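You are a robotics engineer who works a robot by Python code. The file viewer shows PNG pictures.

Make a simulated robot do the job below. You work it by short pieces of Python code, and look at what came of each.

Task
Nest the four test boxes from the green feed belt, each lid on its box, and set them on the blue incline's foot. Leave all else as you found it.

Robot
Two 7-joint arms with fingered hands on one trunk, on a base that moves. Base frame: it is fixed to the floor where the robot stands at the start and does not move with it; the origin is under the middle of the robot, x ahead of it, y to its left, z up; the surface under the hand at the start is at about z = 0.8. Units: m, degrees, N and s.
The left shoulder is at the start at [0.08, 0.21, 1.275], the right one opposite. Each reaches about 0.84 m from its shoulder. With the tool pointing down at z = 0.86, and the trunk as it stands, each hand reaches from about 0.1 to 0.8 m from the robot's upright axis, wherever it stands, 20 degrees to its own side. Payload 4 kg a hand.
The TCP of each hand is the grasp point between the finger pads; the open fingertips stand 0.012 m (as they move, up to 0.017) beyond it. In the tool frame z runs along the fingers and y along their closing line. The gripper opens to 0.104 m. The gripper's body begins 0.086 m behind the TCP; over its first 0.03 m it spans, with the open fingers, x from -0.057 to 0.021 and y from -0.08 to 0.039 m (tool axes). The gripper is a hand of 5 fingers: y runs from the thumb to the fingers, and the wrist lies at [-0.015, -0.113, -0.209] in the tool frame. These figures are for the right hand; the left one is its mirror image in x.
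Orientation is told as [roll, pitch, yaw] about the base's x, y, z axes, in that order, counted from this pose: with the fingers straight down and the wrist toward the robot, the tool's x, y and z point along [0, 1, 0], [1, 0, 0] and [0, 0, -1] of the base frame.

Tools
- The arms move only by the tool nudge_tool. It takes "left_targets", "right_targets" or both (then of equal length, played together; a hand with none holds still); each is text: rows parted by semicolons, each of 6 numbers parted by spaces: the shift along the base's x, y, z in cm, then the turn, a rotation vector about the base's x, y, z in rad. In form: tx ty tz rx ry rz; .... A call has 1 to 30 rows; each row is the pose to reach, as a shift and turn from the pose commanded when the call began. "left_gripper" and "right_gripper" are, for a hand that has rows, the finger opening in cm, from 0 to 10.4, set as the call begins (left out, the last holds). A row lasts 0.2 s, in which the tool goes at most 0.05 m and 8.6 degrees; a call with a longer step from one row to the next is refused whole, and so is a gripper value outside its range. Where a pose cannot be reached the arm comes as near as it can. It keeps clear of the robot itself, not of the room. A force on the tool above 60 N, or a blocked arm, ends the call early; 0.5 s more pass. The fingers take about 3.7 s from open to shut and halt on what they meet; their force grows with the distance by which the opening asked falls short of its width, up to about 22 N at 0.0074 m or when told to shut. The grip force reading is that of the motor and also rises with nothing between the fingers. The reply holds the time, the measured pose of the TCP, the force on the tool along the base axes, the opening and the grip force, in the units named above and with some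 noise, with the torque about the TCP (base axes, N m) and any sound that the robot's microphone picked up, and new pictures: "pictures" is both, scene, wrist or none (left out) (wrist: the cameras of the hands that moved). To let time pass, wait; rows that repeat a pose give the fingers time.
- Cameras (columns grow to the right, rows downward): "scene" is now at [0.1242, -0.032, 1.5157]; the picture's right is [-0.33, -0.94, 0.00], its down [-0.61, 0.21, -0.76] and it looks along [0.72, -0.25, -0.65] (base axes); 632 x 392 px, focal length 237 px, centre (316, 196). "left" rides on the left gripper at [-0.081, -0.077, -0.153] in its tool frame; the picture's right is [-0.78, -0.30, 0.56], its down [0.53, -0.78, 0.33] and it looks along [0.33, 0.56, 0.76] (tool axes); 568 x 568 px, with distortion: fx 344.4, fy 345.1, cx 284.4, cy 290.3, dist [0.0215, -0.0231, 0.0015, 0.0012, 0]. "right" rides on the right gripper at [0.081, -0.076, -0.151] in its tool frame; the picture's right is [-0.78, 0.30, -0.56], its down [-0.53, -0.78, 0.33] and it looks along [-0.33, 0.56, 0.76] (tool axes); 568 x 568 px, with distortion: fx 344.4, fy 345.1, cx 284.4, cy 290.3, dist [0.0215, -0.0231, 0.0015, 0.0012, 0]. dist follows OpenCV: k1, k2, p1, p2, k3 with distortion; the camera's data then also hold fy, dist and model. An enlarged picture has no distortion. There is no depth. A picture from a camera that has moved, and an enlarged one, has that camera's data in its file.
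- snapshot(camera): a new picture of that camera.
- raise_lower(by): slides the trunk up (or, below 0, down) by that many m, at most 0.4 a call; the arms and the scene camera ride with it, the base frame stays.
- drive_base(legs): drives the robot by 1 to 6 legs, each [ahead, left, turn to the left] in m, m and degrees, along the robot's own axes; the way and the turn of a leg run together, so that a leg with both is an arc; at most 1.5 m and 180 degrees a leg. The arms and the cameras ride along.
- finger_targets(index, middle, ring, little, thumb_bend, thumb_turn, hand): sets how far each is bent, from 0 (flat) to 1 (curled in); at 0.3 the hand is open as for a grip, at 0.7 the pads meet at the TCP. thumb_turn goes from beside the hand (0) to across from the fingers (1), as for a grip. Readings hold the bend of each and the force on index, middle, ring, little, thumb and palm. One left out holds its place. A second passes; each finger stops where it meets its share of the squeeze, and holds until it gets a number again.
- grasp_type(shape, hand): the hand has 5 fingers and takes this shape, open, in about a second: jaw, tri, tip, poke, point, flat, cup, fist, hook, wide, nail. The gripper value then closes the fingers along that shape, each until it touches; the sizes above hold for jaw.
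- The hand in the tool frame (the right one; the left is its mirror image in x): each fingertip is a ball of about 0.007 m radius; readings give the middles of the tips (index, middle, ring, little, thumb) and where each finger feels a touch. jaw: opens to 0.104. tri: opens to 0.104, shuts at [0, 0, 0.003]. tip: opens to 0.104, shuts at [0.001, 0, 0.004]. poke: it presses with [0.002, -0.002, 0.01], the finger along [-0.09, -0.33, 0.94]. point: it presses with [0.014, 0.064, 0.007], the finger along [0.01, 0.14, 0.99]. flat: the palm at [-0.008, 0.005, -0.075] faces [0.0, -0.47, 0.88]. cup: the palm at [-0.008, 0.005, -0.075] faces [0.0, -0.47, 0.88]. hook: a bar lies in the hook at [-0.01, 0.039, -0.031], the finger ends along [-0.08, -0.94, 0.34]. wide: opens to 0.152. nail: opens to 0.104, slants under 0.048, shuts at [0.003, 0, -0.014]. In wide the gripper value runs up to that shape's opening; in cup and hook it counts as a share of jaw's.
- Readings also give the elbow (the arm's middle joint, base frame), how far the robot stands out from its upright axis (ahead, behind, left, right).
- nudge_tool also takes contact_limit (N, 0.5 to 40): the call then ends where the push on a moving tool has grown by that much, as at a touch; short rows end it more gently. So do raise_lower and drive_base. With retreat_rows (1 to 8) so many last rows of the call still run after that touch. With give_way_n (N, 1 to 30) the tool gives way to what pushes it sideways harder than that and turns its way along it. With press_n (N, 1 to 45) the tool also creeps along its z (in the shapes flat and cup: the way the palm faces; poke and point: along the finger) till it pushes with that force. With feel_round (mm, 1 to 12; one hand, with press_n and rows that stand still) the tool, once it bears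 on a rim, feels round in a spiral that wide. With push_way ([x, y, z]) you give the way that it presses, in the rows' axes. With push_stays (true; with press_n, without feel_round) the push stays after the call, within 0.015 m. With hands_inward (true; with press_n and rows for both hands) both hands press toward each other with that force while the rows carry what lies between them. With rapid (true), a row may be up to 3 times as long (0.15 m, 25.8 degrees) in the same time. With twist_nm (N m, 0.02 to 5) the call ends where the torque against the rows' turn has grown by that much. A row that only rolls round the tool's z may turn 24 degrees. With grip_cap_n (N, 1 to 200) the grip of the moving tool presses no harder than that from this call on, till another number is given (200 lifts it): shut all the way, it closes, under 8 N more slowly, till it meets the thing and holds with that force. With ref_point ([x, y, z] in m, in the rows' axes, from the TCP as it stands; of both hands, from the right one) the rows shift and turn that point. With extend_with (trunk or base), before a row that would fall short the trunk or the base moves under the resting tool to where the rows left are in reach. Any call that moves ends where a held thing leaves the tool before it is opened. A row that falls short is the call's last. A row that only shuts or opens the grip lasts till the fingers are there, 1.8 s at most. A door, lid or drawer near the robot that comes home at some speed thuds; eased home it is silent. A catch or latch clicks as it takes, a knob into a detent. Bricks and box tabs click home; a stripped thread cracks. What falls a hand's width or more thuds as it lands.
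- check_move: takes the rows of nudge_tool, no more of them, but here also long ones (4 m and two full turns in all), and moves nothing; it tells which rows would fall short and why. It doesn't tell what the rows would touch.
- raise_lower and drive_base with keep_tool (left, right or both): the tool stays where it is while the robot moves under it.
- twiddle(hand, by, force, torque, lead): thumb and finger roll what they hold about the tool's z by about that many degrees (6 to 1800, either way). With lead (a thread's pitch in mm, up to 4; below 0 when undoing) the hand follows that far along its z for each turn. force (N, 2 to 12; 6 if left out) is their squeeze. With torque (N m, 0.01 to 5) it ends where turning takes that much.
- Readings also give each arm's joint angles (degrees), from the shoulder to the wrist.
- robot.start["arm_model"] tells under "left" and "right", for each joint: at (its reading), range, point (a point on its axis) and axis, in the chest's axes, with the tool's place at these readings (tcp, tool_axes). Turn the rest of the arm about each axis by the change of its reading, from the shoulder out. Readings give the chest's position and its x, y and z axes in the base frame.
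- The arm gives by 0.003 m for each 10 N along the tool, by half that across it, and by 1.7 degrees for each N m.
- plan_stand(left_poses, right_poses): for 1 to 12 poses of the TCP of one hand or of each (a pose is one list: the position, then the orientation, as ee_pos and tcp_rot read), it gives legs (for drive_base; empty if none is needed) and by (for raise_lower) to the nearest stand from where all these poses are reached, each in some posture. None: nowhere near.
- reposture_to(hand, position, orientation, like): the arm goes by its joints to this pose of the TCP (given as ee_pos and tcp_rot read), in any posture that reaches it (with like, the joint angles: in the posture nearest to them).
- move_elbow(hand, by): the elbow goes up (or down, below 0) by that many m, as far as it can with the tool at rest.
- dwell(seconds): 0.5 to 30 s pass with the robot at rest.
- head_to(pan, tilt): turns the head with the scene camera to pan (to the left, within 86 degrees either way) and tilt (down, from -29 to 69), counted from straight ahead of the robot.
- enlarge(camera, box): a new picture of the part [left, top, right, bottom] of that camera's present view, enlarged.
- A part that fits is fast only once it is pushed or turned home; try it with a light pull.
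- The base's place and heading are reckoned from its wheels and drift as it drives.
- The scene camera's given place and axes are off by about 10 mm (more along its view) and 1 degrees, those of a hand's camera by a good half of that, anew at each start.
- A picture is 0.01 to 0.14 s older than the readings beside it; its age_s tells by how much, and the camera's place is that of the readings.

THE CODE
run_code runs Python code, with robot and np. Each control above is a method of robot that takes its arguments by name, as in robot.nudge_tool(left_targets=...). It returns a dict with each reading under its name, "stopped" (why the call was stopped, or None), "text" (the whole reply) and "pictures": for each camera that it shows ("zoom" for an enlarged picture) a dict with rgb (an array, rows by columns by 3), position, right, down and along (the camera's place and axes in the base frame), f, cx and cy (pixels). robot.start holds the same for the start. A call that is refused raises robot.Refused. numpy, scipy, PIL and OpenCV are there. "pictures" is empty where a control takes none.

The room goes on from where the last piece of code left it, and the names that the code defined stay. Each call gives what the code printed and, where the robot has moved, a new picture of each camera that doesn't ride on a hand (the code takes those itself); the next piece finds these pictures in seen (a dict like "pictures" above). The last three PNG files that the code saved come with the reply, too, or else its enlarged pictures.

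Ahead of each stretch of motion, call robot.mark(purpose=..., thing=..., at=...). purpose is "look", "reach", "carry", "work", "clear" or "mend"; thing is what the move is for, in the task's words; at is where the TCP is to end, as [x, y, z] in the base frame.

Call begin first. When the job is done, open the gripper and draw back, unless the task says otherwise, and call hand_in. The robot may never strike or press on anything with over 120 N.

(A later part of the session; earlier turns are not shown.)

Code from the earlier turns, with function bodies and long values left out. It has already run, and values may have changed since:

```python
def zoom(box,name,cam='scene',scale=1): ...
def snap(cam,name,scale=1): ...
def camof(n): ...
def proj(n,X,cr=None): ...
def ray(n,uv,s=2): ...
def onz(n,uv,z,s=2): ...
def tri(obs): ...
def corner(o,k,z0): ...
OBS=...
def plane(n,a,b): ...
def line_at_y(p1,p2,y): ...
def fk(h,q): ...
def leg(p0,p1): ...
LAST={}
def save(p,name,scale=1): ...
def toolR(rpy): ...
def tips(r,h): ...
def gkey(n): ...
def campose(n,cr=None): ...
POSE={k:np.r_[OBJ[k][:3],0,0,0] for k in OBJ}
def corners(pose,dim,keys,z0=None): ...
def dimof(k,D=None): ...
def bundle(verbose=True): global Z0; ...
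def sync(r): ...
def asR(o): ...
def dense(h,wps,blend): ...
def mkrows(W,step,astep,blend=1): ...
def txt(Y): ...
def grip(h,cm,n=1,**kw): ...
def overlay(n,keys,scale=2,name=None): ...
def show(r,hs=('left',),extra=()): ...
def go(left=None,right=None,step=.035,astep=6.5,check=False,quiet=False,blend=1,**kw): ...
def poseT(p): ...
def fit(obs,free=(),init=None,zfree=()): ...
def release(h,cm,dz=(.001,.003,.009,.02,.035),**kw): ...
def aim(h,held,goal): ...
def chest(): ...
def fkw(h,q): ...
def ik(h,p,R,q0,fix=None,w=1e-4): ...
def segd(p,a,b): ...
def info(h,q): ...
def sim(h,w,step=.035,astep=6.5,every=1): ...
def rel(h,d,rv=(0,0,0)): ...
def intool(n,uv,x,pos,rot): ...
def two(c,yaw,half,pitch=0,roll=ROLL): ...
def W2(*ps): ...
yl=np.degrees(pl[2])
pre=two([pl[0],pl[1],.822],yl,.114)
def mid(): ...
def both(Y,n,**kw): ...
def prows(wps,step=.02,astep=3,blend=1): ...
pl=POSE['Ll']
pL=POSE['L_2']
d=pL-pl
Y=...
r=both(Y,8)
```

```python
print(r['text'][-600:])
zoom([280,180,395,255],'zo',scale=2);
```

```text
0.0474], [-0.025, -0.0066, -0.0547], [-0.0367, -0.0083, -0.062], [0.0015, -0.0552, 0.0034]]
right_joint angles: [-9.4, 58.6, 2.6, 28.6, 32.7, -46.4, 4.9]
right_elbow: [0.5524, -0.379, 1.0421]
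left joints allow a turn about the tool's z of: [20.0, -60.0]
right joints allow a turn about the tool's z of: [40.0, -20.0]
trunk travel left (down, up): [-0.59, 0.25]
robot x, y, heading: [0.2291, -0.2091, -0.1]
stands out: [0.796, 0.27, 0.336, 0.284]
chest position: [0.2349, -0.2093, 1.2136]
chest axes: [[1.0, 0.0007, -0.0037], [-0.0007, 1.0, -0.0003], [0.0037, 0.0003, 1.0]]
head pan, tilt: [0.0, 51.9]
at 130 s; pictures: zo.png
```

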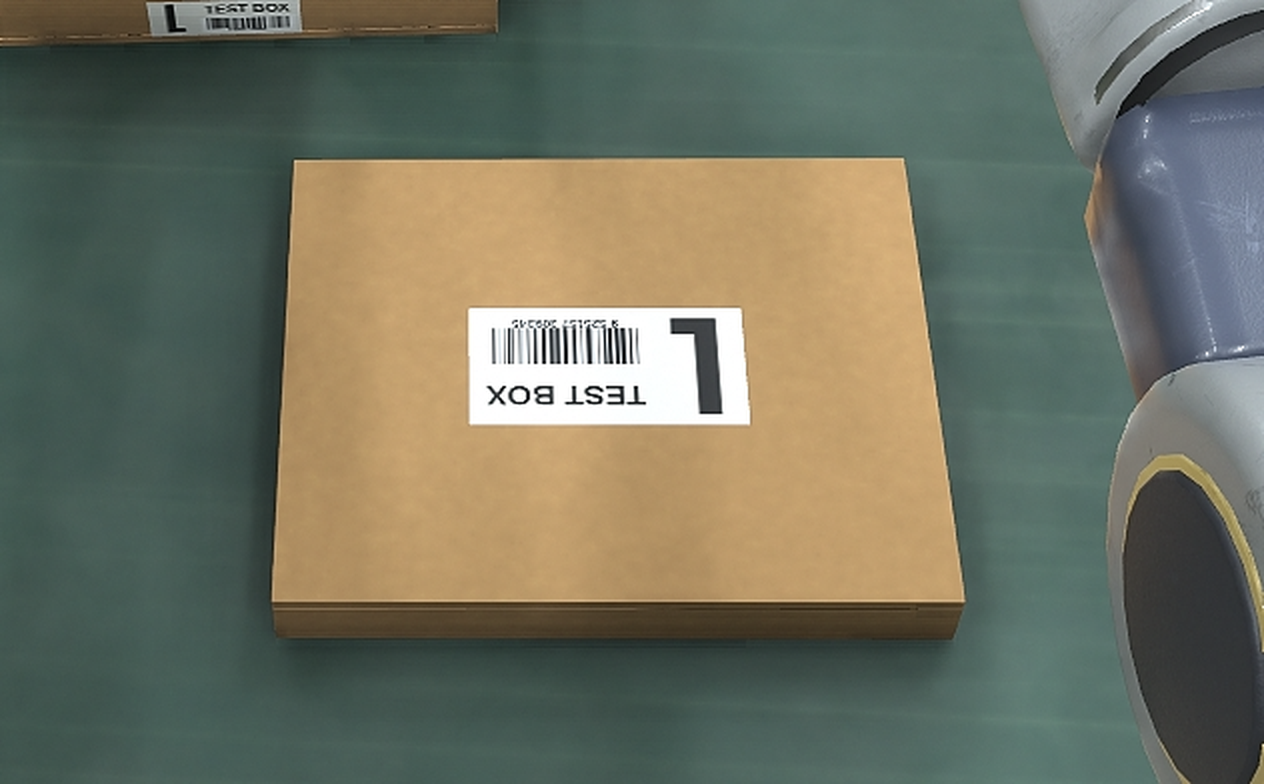

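```python
LREF={'zl':OBS['L_2']['zl'],'l35':dict(tNL=(525,1054),tNR=(1111,827)),'r3':dict(tNL=(29,809),tNR=(601,1019)),'zn':dict(tFL=(362,240),tNR=(931,544),tNL=(318,561),bNL=(353,699),bNR=(929,685))}
fit({'L_2':{**LREF,'zo':dict(bNR=(497,33))},'Ll_1':{'zo':dict(tFL=(295,159),tFR=(903,157),tNR=(965,602),tNL=(272,602),bNL=(276,638),bNR=(952,639))}},init={'Ll_1':[.73,-.27,0,0,0,0]})
pl=POSE['Ll_1']; yl=np.degrees(pl[2])
robot.mark(purpose='mend',thing='lid of test box L',at=[pl[0],pl[1]-.102,.814])
path=W2(two([.85,-.19,.892],0,.10),two([.79,-.235,.875],yl,.116),two([pl[0],pl[1],.82],yl,.116))
for h in path: sim(h,path[h],every=4)
r=go(**path,step=.03)
snap('left','l36',2); snap('right','r4',2); overlay('l36',['Ll_1']); overlay('r4',['Ll_1'])
```

```text
[('L_2', 'zl', 1.4), ('L_2', 'l35', 1.0), ('L_2', 'r3', 0.4), ('L_2', 'zn', 1.3), ('L_2', 'zo', 1.1), ('Ll_1', 'zo', 1.6)]
L_2 [ 0.9617 -0.1345 -0.    ] rpy [0.01 0.02 1.27] sd [0.0005 0.0006 0.0002] [0.05 0.06 0.08]
Ll_1 [ 0.7455 -0.2549  0.    ] rpy [-0.   -0.02 -0.47] sd [0.0006 0.0006 0.0002] [0.06 0.06 0.11]
0 [ -7.  58.  44.  38.  10. -63. -17.] 0.0 {'elbow': array([ 0.555, -0.042,  1.042]), 'tcp': array([ 0.953, -0.072,  0.888]), 'cam_fore': np.float64(0.117), 'tilt': np.float64(38.0)}
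4 [-24.  38.  49.  76.  18. -78. -12.] 0.0 {'elbow': array([ 0.463, -0.083,  0.967]), 'tcp': array([ 0.838, -0.096,  0.889]), 'cam_fore': np.float64(0.117), 'tilt': np.float64(38.0)}
8 [-42.  15.  52.  89.  29. -67.  -4.] 0.0 {'elbow': array([ 0.351, -0.056,  0.921]), 'tcp': array([ 0.751, -0.135,  0.828]), 'cam_fore': np.float64(0.117), 'tilt': np.float64(38.0)}
9 [-43.  14.  52.  89.  30. -65.  -4.] 0.0 {'elbow': array([ 0.344, -0.051,  0.919]), 'tcp': array([ 0.746, -0.138,  0.822]), 'cam_fore': np.float64(0.117), 'tilt': np.float64(38.0)}
0 [ -9.  57.   3.  32.  32. -48.   5.] 0.0 {'elbow': array([ 0.548, -0.381,  1.031]), 'tcp': array([ 0.957, -0.201,  0.888]), 'cam_fore': np.float64(0.117), 'tilt': np.float64(37.9)}
4 [ -2.  33.   4.  71.  32. -66.   8.] 0.0 {'elbow': array([ 0.461, -0.413,  0.952]), 'tcp': array([ 0.859, -0.284,  0.892]), 'cam_fore': np.float64(0.117), 'tilt': np.float64(38.0)}
8 [  7.  16.   9.  87.  39. -72.  -4.] 0.0 {'elbow': array([ 0.373, -0.423,  0.919]), 'tcp': array([ 0.765, -0.363,  0.847]), 'cam_fore': np.float64(0.117), 'tilt': np.float64(38.0)}
10 [  8.  11.  10.  87.  42. -70.  -9.] 0.0 {'elbow': array([ 0.35 , -0.421,  0.915]), 'tcp': array([ 0.745, -0.372,  0.822]), 'cam_fore': np.float64(0.117), 'tilt': np.float64(38.0)}
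t 133.0 stopped None base [0.2291, -0.2091, -0.1] chest [0.2319, -0.2116, 1.2139]
left {'ee_pos': [0.7454, -0.1366, 0.8219], 'tcp_rot': [-38.0, -0.3, -0.4], 'ft_force': [0.4, -0.1, -0.4], 'wrist_torque': [0.02, 0.0, 0.0], 'finger_gap': 0.0957, 'finger_force': 0.1, 'shape': 'tip', 'bend': [0.34, 0.93, 0.95, 0.96, 0.33, 0.98], 'finger forces': [0.0, 0.0, 0.0, 0.0, 0.1, 0.0], 'fingertips': [[-0.0001, 0.0534, 0.0046], [0.0093, -0.0035, -0.0474], [0.0252, -0.0068, -0.0551], [0.0362, -0.0088, -0.0612], [0.0001, -0.0554, 0.0031]], 'joint angles': [-43.6, 13.8, 53.4, 89.3, 29.9, -65.4, -4.5], 'elbow': [0.3426, -0.0511, 0.9186], "joints allow a turn about the tool's z of": [150.0, -190.0]}
right {'ee_pos': [0.7458, -0.3724, 0.819], 'tcp_rot': [37.6, -0.1, -0.6], 'ft_force': [0.9, -0.7, 1.2], 'wrist_torque': [0.03, 0.01, 0.01], 'finger_gap': 0.0955, 'finger_force': 0.0, 'shape': 'tip', 'bend': [0.34, 0.93, 0.95, 0.96, 0.33, 0.97], 'finger forces': [0.0, 0.1, 0.1, 0.0, 0.1, 0.0], 'fingertips': [[0.0001, 0.0531, 0.0044], [-0.0077, -0.0026, -0.0474], [-0.025, -0.0066, -0.0547], [-0.0367, -0.0083, -0.062], [0.0015, -0.0552, 0.0034]], 'joint angles': [8.3, 11.2, 9.1, 86.7, 41.5, -69.7, -9.0], 'elbow': [0.3451, -0.4223, 0.9121], "joints allow a turn about the tool's z of": [110.0, -120.0]}
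l36 Ll_1 {'tFL': (546, 500), 'tFR': (993, 408), 'tNL': (743, 987), 'bFL': (544, 539), 'bFR': (967, 448), 'bNL': (722, 998)}
r4 Ll_1 {'tFL': (124, 399), 'tFR': (567, 494), 'tNR': (369, 965), 'bFL': (151, 439), 'bFR': (569, 533), 'bNR': (391, 977)}
at 133 s; pictures: scene, l36.png, r4.png
```

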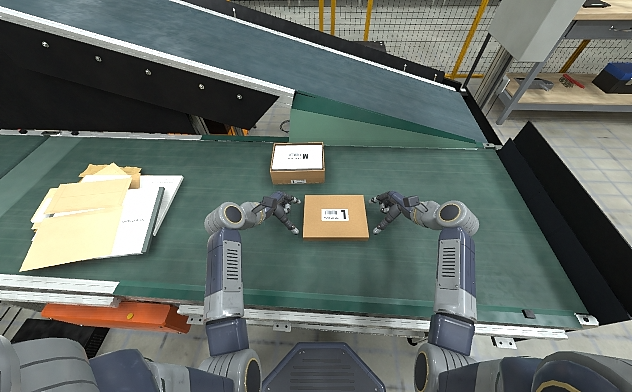

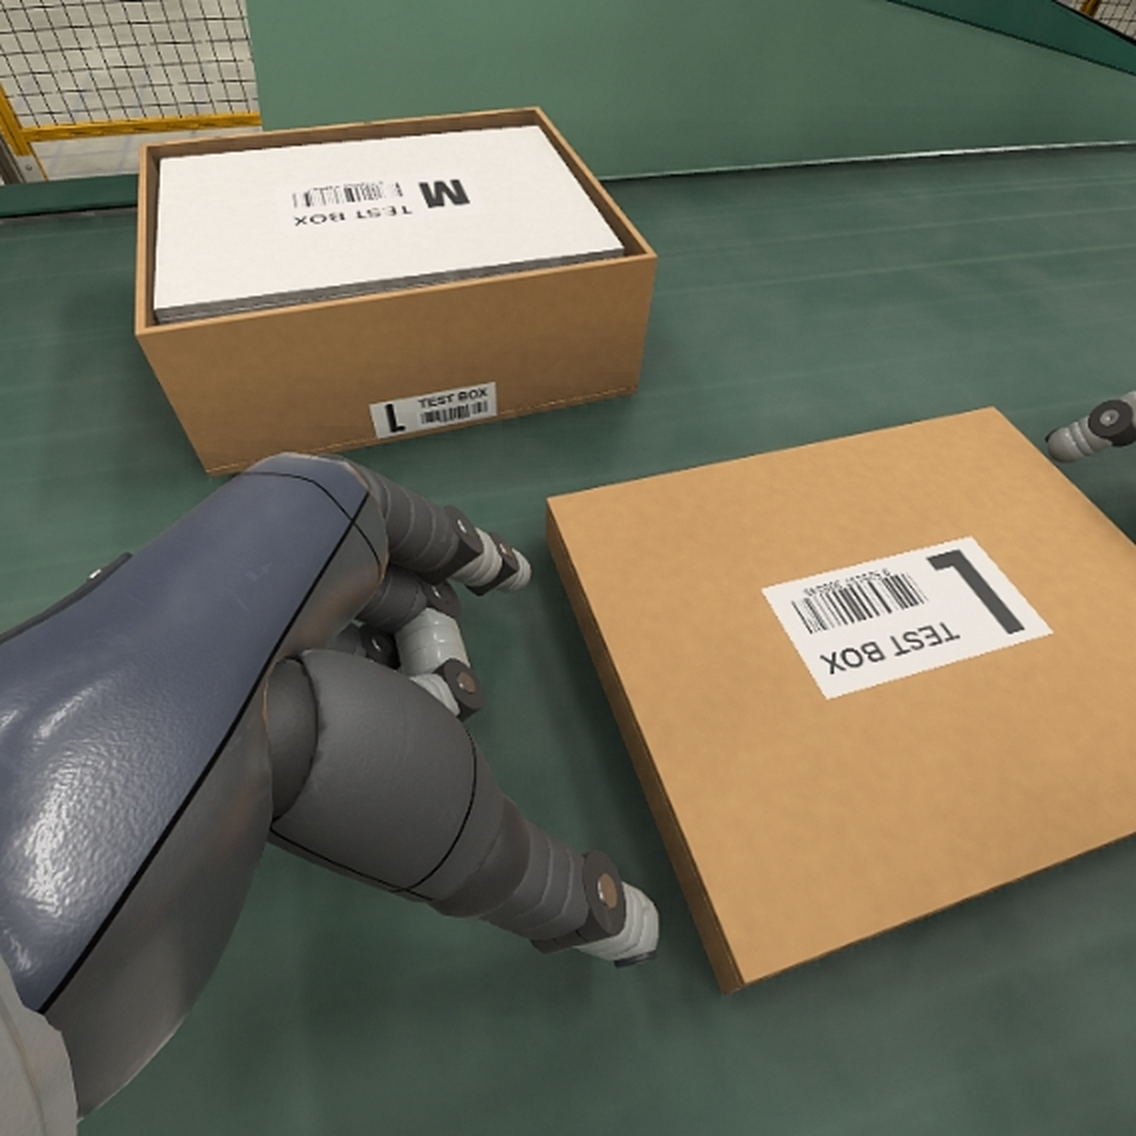

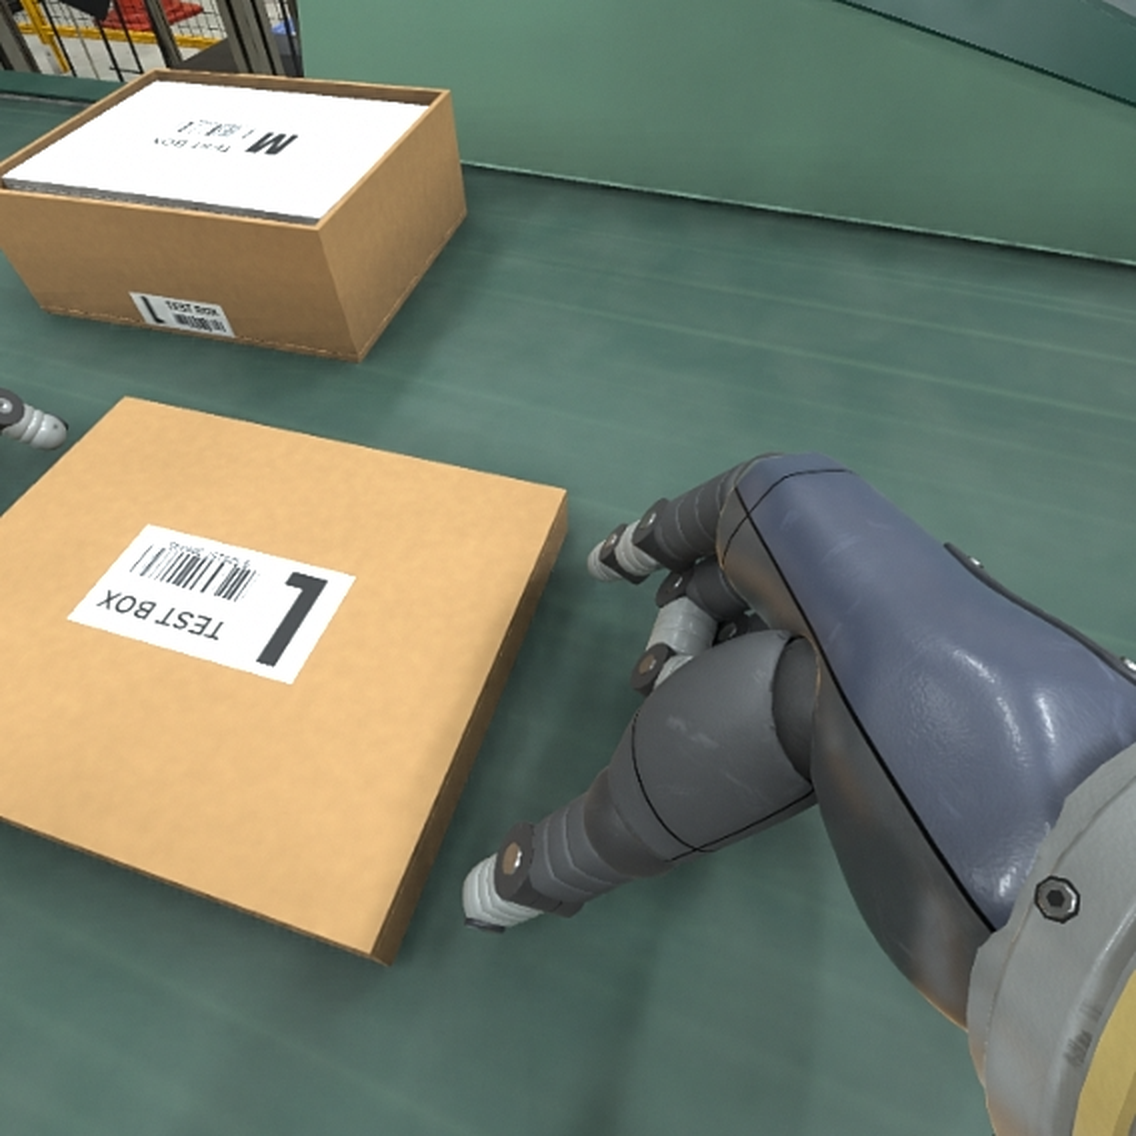

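```python
LREF['l36']=dict(tFL=(141,145),tFR=(538,107),tNR=(657,256),tNL=(135,334),bNL=(208,475),bNR=(637,393))
LREF['r4']=dict(tFL=(152,70),tFR=(450,91),tNR=(320,230),bNR=(360,362),bNL=(44,312),bFR=(468,215))
a=two([pl[0],pl[1],.812],yl,.108); b=two([pl[0],pl[1],.812],yl,.1)
for t in(a,b): t['right'][0][2]+=.0012; t['left'][0][2]-=.0005
r=go(**W2(a,b),step=.005,blend=0)
r=both(np.zeros((6,6)),16)
snap('left','l37',2)
robot.mark(purpose='carry',thing='lid of test box L',at=[pL[0],pL[1]-.102,.86])
r=both(prows([[.012,.007,.045,0,0,0]],step=.009),16)
snap('left','l38',2);
```

```text
t 134.3 stopped None base [0.2291, -0.2091, -0.1] chest [0.2318, -0.2115, 1.2139]
left {'ee_pos': [0.7464, -0.1516, 0.8124], 'tcp_rot': [-37.9, 0.0, -0.3], 'ft_force': [0.2, 3.0, 1.0], 'wrist_torque': [-0.02, -0.01, 0.0], 'finger_gap': 0.095, 'finger_force': 0.0, 'shape': 'tip', 'bend': [0.34, 0.93, 0.95, 0.96, 0.33, 0.98], 'finger forces': [1.4, 0.1, 0.1, 0.0, 1.4, 0.1], 'fingertips': [[-0.0001, 0.0534, 0.0046], [0.0093, -0.0035, -0.0474], [0.0252, -0.0068, -0.0551], [0.0362, -0.0088, -0.0612], [0.0004, -0.056, 0.0027]], 'touch': [[-0.0035, 0.0534, 0.0072], None, None, None, [-0.0037, -0.0554, 0.0077]], 'joint angles': [-45.6, 13.1, 52.5, 87.7, 29.4, -61.9, -2.9], 'elbow': [0.3346, -0.0501, 0.9169], "joints allow a turn about the tool's z of": [140.0, -180.0]}
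right {'ee_pos': [0.7462, -0.3558, 0.8138], 'tcp_rot': [37.6, 0.0, -0.6], 'ft_force': [-0.4, -2.3, -0.4], 'wrist_torque': [-0.04, 0.04, 0.03], 'finger_gap': 0.0955, 'finger_force': 0.0, 'shape': 'tip', 'bend': [0.34, 0.93, 0.95, 0.96, 0.33, 0.98], 'finger forces': [1.2, 0.0, 0.0, 0.0, 1.3, 0.1], 'fingertips': [[0.0001, 0.0531, 0.0044], [-0.0077, -0.0026, -0.0474], [-0.025, -0.0066, -0.0547], [-0.0367, -0.0083, -0.062], [-0.0016, -0.0545, 0.0029]], 'touch': [[0.004, 0.0534, 0.0082], None, None, None, [0.0047, -0.0551, 0.0065]], 'joint angles': [6.4, 10.1, 7.9, 87.0, 40.7, -67.1, -7.1], 'elbow': [0.345, -0.4202, 0.9171], "joints allow a turn about the tool's z of": [180.0, -120.0]}
t 136.0 stopped None base [0.2291, -0.2091, -0.1] chest [0.2306, -0.2109, 1.2136]
left {'ee_pos': [0.7467, -0.1525, 0.814], 'tcp_rot': [-37.3, -0.1, 0.1], 'ft_force': [-0.7, 18.2, 2.5], 'mean force': [-0.6, 12.61, 2.21], 'wrist_torque': [0.06, 0.14, -0.06], 'finger_gap': 0.0887, 'finger_force': 0.0, 'shape': 'tip', 'bend': [0.33, 0.93, 0.95, 0.96, 0.36, 0.99], 'finger forces': [8.4, 0.0, 0.0, 0.0, 10.1, 0.0], 'fingertips': [[0.0009, 0.0563, 0.0022], [0.0093, -0.0035, -0.0474], [0.0252, -0.0068, -0.0551], [0.0362, -0.0088, -0.0612], [0.0026, -0.0552, 0.0021]], 'touch': [[-0.0017, 0.0617, 0.0081], None, None, None, [-0.0012, -0.0606, 0.0074]], 'joint angles': [-46.0, 13.3, 52.2, 87.9, 28.0, -61.6, -1.5], 'elbow': [0.3351, -0.0518, 0.9178], "joints allow a turn about the tool's z of": [140.0, -180.0]}
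right {'ee_pos': [0.7454, -0.3532, 0.8145], 'tcp_rot': [37.4, 0.3, -0.8], 'ft_force': [-2.4, -17.9, 2.8], 'mean force': [-1.06, -13.13, 1.24], 'wrist_torque': [-0.09, 0.25, 0.18], 'finger_gap': 0.0937, 'finger_force': 0.0, 'shape': 'tip', 'bend': [0.32, 0.93, 0.95, 0.96, 0.35, 0.99], 'finger forces': [7.9, 0.0, 0.0, 0.0, 10.4, 0.0], 'fingertips': [[-0.0012, 0.0549, 0.0033], [-0.0077, -0.0026, -0.0474], [-0.025, -0.0066, -0.0547], [-0.0367, -0.0083, -0.062], [-0.0029, -0.0539, 0.0029]], 'touch': [[0.0034, 0.0571, 0.0071], None, None, None, [-0.0004, -0.0604, 0.0081]], 'joint angles': [5.9, 10.3, 7.7, 87.1, 39.8, -66.9, -6.0], 'elbow': [0.3423, -0.4199, 0.9148], "joints allow a turn about the tool's z of": [190.0, -130.0]}
t 138.1 stopped None base [0.2291, -0.2091, -0.1] chest [0.2318, -0.21, 1.2141]
left {'ee_pos': [0.7603, -0.1486, 0.8564], 'tcp_rot': [-37.4, -0.1, 0.7], 'ft_force': [0.3, 14.4, 0.3], 'wrist_torque': [0.09, -0.02, 0.21], 'finger_gap': 0.0952, 'finger_force': 2.5, 'shape': 'tip', 'bend': [0.32, 0.96, 0.98, 0.99, 0.33, 1.0], 'finger forces': [9.0, 0.1, 0.0, 0.0, 5.4, 0.0], 'fingertips': [[0.0055, 0.0557, 0.0019], [0.0089, -0.0047, -0.051], [0.0246, -0.0061, -0.0582], [0.0367, -0.0063, -0.0645], [0.007, -0.053, 0.0023]], 'touch': [[0.0005, 0.0569, 0.0064], None, None, None, [0.0024, -0.0549, 0.0076]], 'joint angles': [-42.7, 18.5, 50.9, 92.0, 23.5, -69.3, 0.6], 'elbow': [0.3596, -0.0681, 0.9264], "joints allow a turn about the tool's z of": [160.0, -180.0]}
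right {'ee_pos': [0.7583, -0.345, 0.86], 'tcp_rot': [37.5, -0.1, -1.1], 'ft_force': [-0.3, -14.2, 0.0], 'wrist_torque': [-0.09, 0.03, -0.12], 'finger_gap': 0.0946, 'finger_force': 2.3, 'shape': 'tip', 'bend': [0.36, 0.97, 0.99, 1.0, 0.33, 1.0], 'finger forces': [8.2, 0.0, 0.0, 0.0, 6.3, 0.1], 'fingertips': [[-0.0042, 0.0479, 0.0051], [-0.008, -0.003, -0.0544], [-0.025, -0.0051, -0.0623], [-0.0368, -0.0071, -0.0673], [-0.0083, -0.0469, 0.0038]], 'touch': [[-0.0004, 0.0515, 0.0091], None, None, None, [-0.0033, -0.0517, 0.0087]], 'joint angles': [4.8, 13.9, 6.7, 91.5, 36.7, -71.4, 1.0], 'elbow': [0.3636, -0.4227, 0.9194], "joints allow a turn about the tool's z of": [100.0, -150.0]}
at 138 s; pictures: scene, l37.png, l38.png
```

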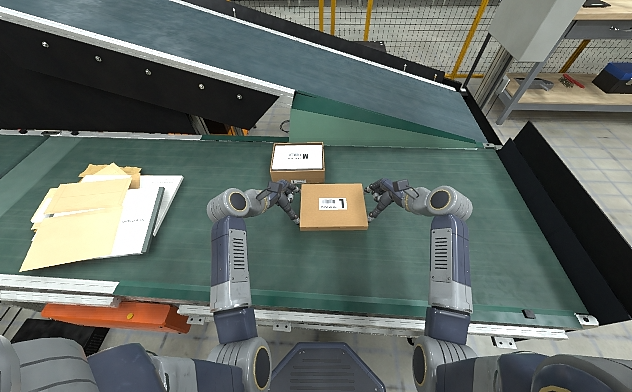

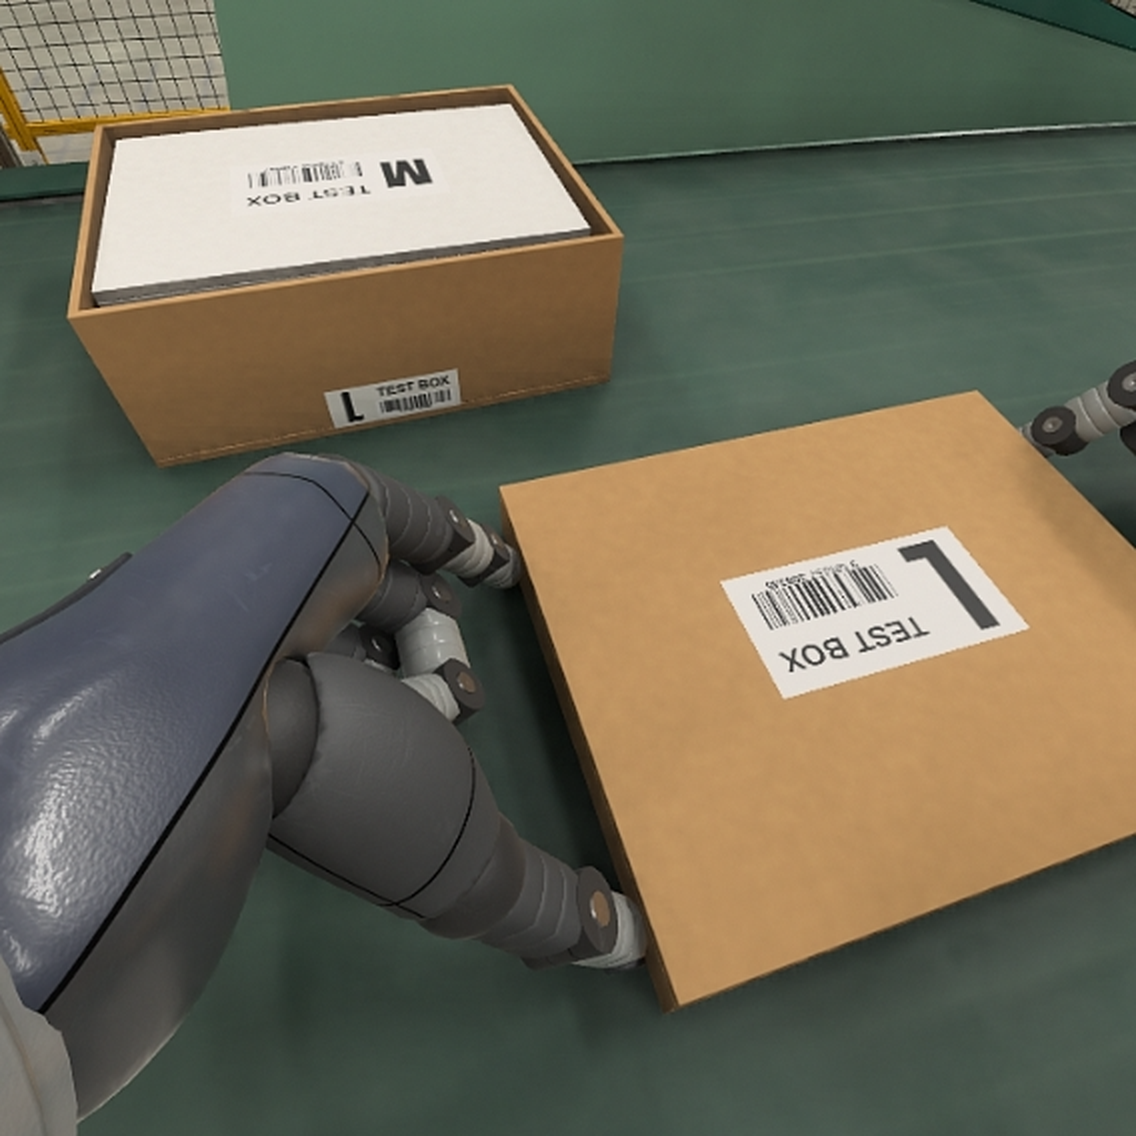

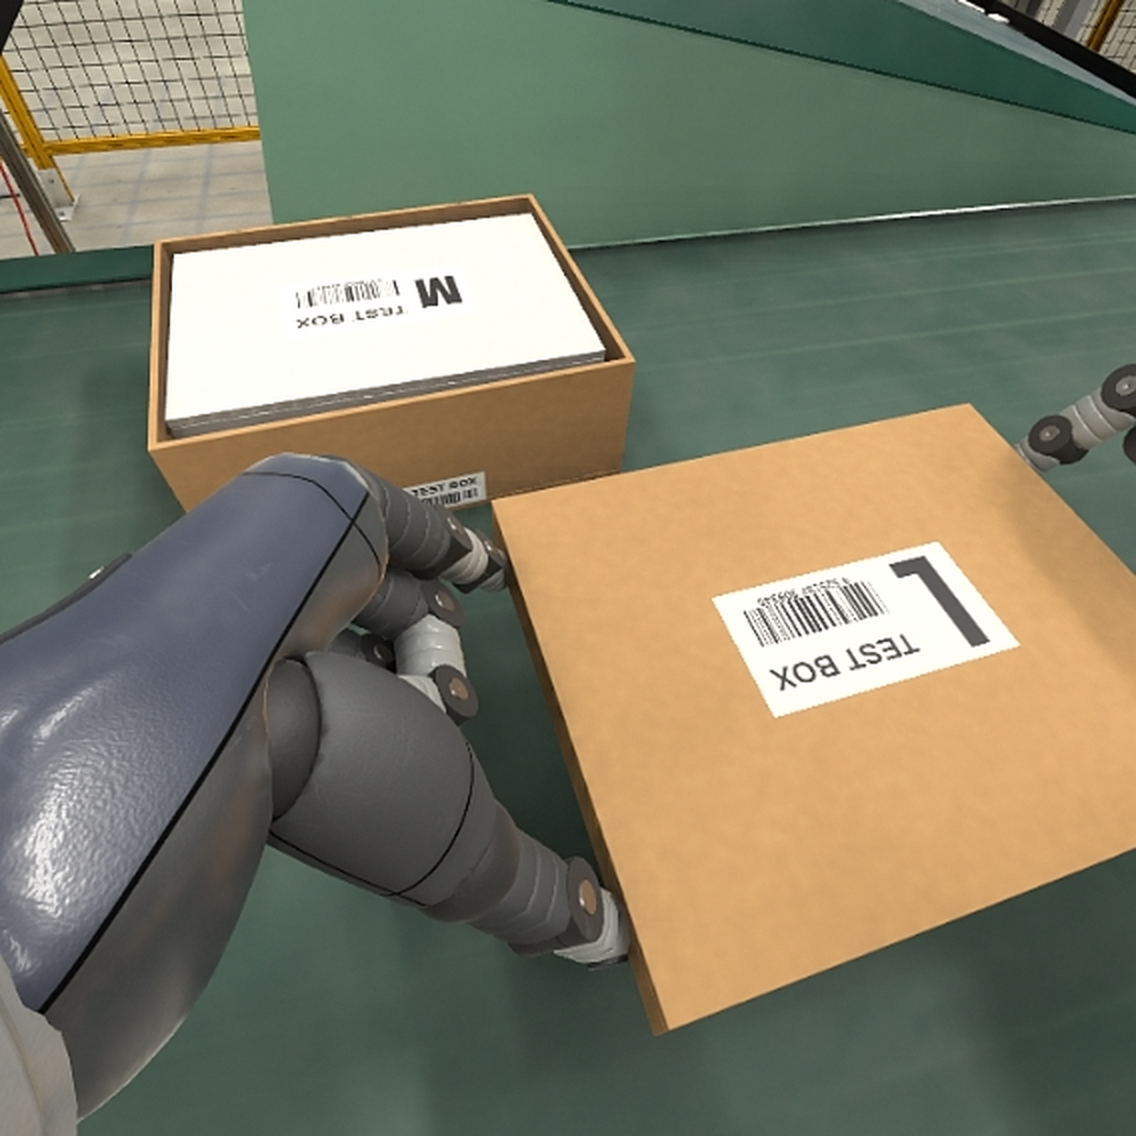

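```python
fit({'L_2':{**LREF,'l38':dict(tFL=(155,241),tFR=(530,194),tNR=(635,361),tNL=(148,451))},'Ll_h':{'l38':dict(tFL=(493,502),tFR=(970,403),tNL=(668,1030),bNL=(655,1036))}},free=['Ll_h'],init={'Ll_h':[.76,-.248,0,.04,0,0]})
def tipsin(k):
    a,R=poseT(POSE[k])
    for h in('left','right'): print(h,(tips(LAST,h)[[0,4]]-a)@R)
tipsin('Ll_h')
snap('left','l39',2); snap('right','r5',2);
```

```text
[('L_2', 'zl', 1.6), ('L_2', 'l35', 0.9), ('L_2', 'r3', 0.4), ('L_2', 'zn', 1.6), ('L_2', 'l36', 1.0), ('L_2', 'r4', 1.3), ('L_2', 'l38', 0.7), ('Ll_h', 'l38', 0.9)]
L_2 [ 0.9621 -0.1345 -0.    ] rpy [0.01 0.06 1.32] sd [0.0004 0.0004 0.0002] [0.05 0.05 0.07]
Ll_h [ 0.7581 -0.2478  0.0409] rpy [-0.06 -0.41  0.3 ] sd [0.0007 0.0005 0.0012] [0.25 0.79 0.15]
left [[ 0.0585  0.1028  0.0112]
 [-0.0503  0.103   0.0106]]
right [[ 0.0476 -0.0986  0.0129]
 [-0.0472 -0.1003  0.012 ]]
at 138 s; pictures: l39.png, r5.png
```

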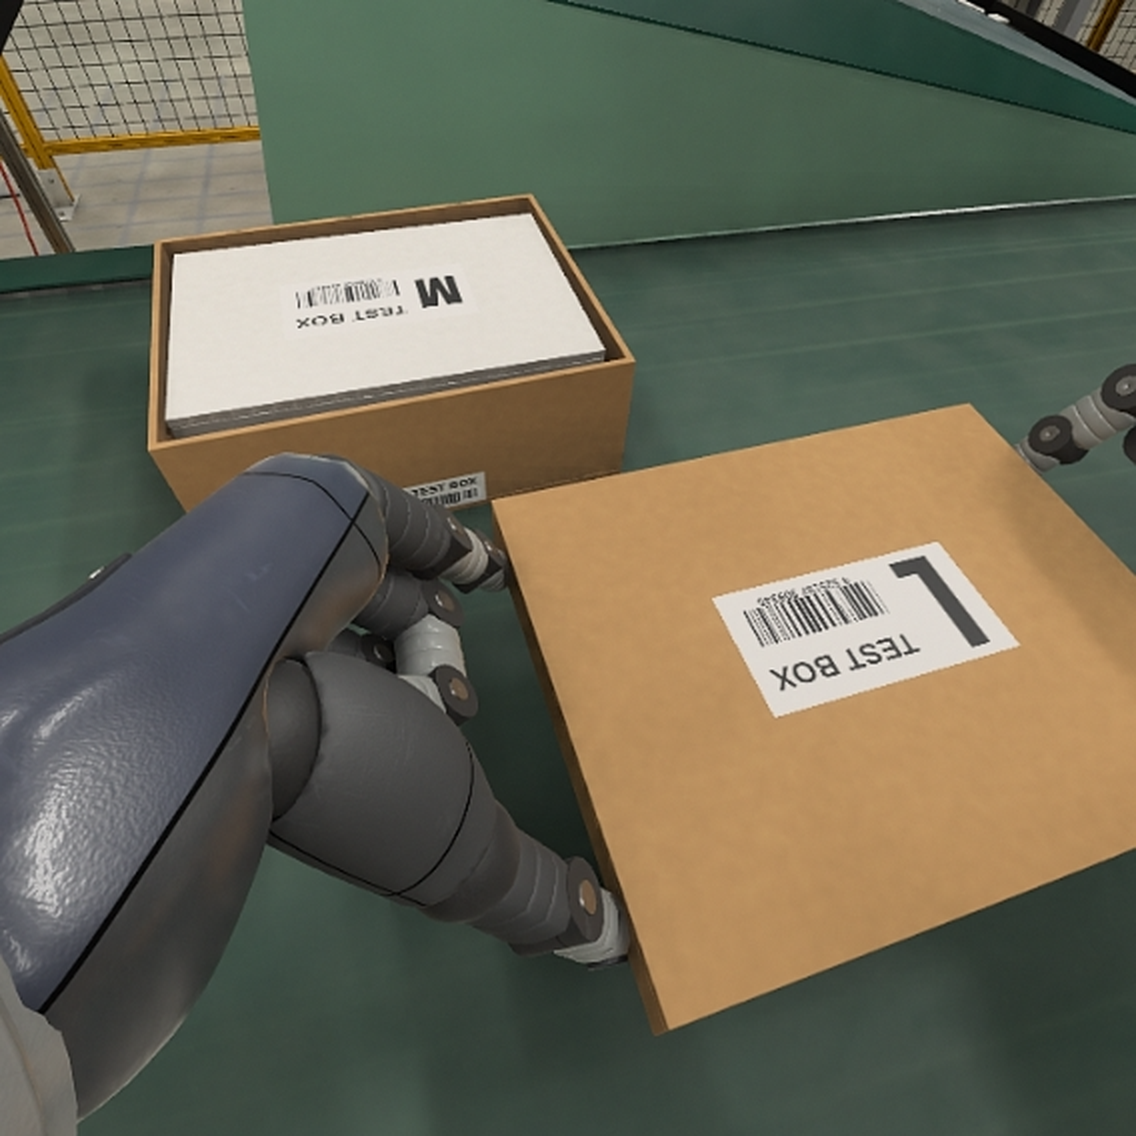

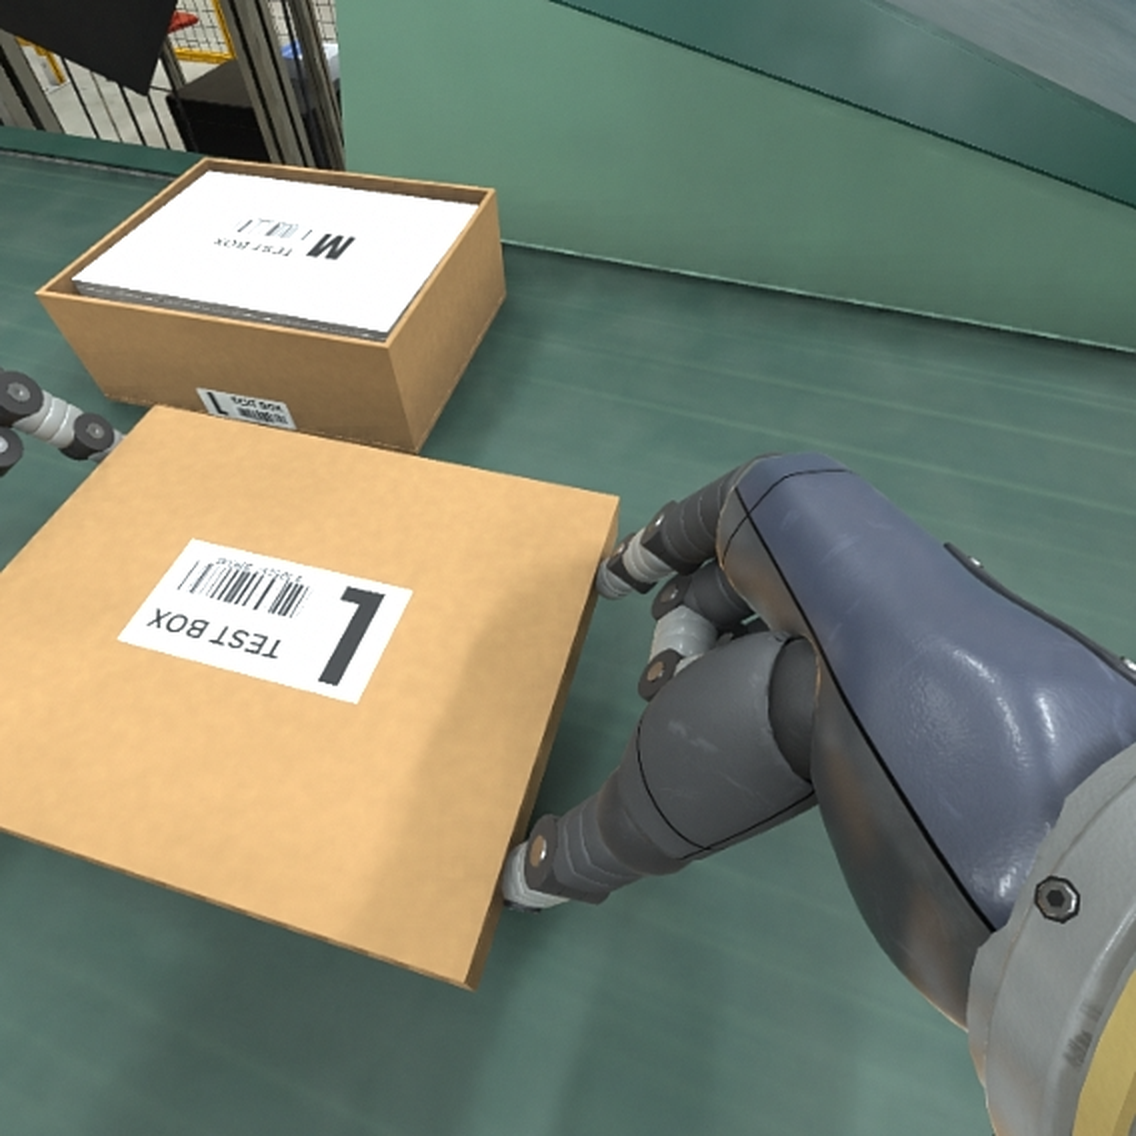

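```python
pL=POSE['L_2']; d=pL-POSE['Ll_h']
m0=(np.array(LAST['left_ee_pos'])+LAST['right_ee_pos'])/2
r=both(prows([[.04,.022,.034,0,0,d[2]*.5],[.09,.05,.037,0,0,d[2]]],step=.011),16)
ok=lambda r: min(r['left_finger forces'][0],r['left_finger forces'][4],r['right_finger forces'][0],r['right_finger forces'][4])>1.5
assert ok(r)
m=(np.array(LAST['left_ee_pos'])+LAST['right_ee_pos'])/2
g=m0+[d[0],d[1],.034]-m
r=both(prows([[*g,0,0,0]],step=.011),16)
snap('left','l40',2); snap('right','r6',2); zoom([248,122,348,192],'zp',scale=2);
```

```text
t 141.2 stopped None base [0.2291, -0.2091, -0.1] chest [0.2322, -0.2096, 1.2137]
left {'ee_pos': [0.8475, -0.1003, 0.8939], 'tcp_rot': [-37.4, 0.2, 1.5], 'ft_force': [1.1, 14.9, 0.0], 'wrist_torque': [0.1, 0.09, 0.37], 'finger_gap': 0.0957, 'finger_force': 5.3, 'shape': 'tip', 'bend': [0.33, 1.0, 1.0, 1.0, 0.32, 1.0], 'finger forces': [10.7, 0.0, 0.0, 0.0, 5.1, 0.1], 'fingertips': [[0.0041, 0.0542, 0.0035], [0.0077, -0.0028, -0.0583], [0.0252, -0.005, -0.0638], [0.036, -0.0058, -0.0694], [0.0068, -0.0512, 0.0034]], 'touch': [[0.001, 0.0563, 0.0066], None, None, None, [0.0035, -0.0514, 0.0075]], 'joint angles': [-23.5, 38.5, 46.5, 75.4, 16.0, -76.0, -8.6], 'elbow': [0.4673, -0.0795, 0.9682], "joints allow a turn about the tool's z of": [80.0, -120.0]}
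right {'ee_pos': [0.851, -0.2936, 0.8962], 'tcp_rot': [37.5, -0.2, -0.3], 'ft_force': [-1.6, -14.9, 0.2], 'wrist_torque': [-0.12, -0.02, -0.11], 'finger_gap': 0.0926, 'finger_force': 0.6, 'shape': 'tip', 'bend': [0.35, 0.94, 0.96, 0.97, 0.33, 1.0], 'finger forces': [9.2, 0.1, 0.0, 0.1, 6.6, 0.0], 'fingertips': [[-0.0038, 0.0513, 0.0047], [-0.0077, -0.0042, -0.0482], [-0.0247, -0.0063, -0.0574], [-0.0359, -0.008, -0.0636], [-0.0089, -0.0511, 0.0027]], 'touch': [[-0.0005, 0.0533, 0.0077], None, None, None, [-0.0051, -0.0543, 0.008]], 'joint angles': [-0.6, 32.1, 3.4, 74.7, 31.6, -67.8, 8.8], 'elbow': [0.4525, -0.4164, 0.9492], "joints allow a turn about the tool's z of": [120.0, -80.0]}
t 144.5 stopped None base [0.2291, -0.2091, -0.1] chest [0.2332, -0.2095, 1.2132]
left {'ee_pos': [0.9627, -0.0356, 0.8923], 'tcp_rot': [-37.4, -0.1, 1.6], 'ft_force': [0.5, 16.2, 0.3], 'wrist_torque': [0.07, 0.03, 0.3], 'finger_gap': 0.0957, 'finger_force': 5.9, 'shape': 'tip', 'bend': [0.33, 1.0, 1.0, 1.0, 0.32, 1.0], 'finger forces': [10.1, 0.1, 0.0, 0.1, 5.8, 0.1], 'fingertips': [[0.0041, 0.0542, 0.0035], [0.0081, -0.0024, -0.0589], [0.0248, -0.0043, -0.0644], [0.0365, -0.0058, -0.0707], [0.0068, -0.0512, 0.0034]], 'touch': [[0.0007, 0.0576, 0.0071], None, None, None, [0.0028, -0.0521, 0.0088]], 'joint angles': [-0.6, 60.6, 41.3, 32.6, 12.0, -62.9, -19.3], 'elbow': [0.5656, -0.0168, 1.054], "joints allow a turn about the tool's z of": [20.0, -60.0]}
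right {'ee_pos': [0.966, -0.2287, 0.8922], 'tcp_rot': [37.3, -0.1, -0.1], 'ft_force': [0.5, -15.5, 0.1], 'wrist_torque': [-0.11, -0.05, -0.18], 'finger_gap': 0.0926, 'finger_force': 0.3, 'shape': 'tip', 'bend': [0.35, 0.94, 0.96, 0.97, 0.33, 1.0], 'finger forces': [9.3, 0.1, 0.0, 0.0, 6.5, 0.0], 'fingertips': [[-0.0038, 0.0513, 0.0047], [-0.0077, -0.0042, -0.0482], [-0.0247, -0.0063, -0.0574], [-0.0359, -0.008, -0.0636], [-0.0079, -0.0497, 0.0037]], 'touch': [[-0.0014, 0.0546, 0.0086], None, None, None, [-0.0043, -0.0541, 0.0087]], 'joint angles': [-6.1, 57.0, 2.5, 32.7, 32.5, -49.6, 4.6], 'elbow': [0.5462, -0.3949, 1.0327], "joints allow a turn about the tool's z of": [50.0, -30.0]}
at 144 s; pictures: scene, l40.png, r6.png, zp.png
```

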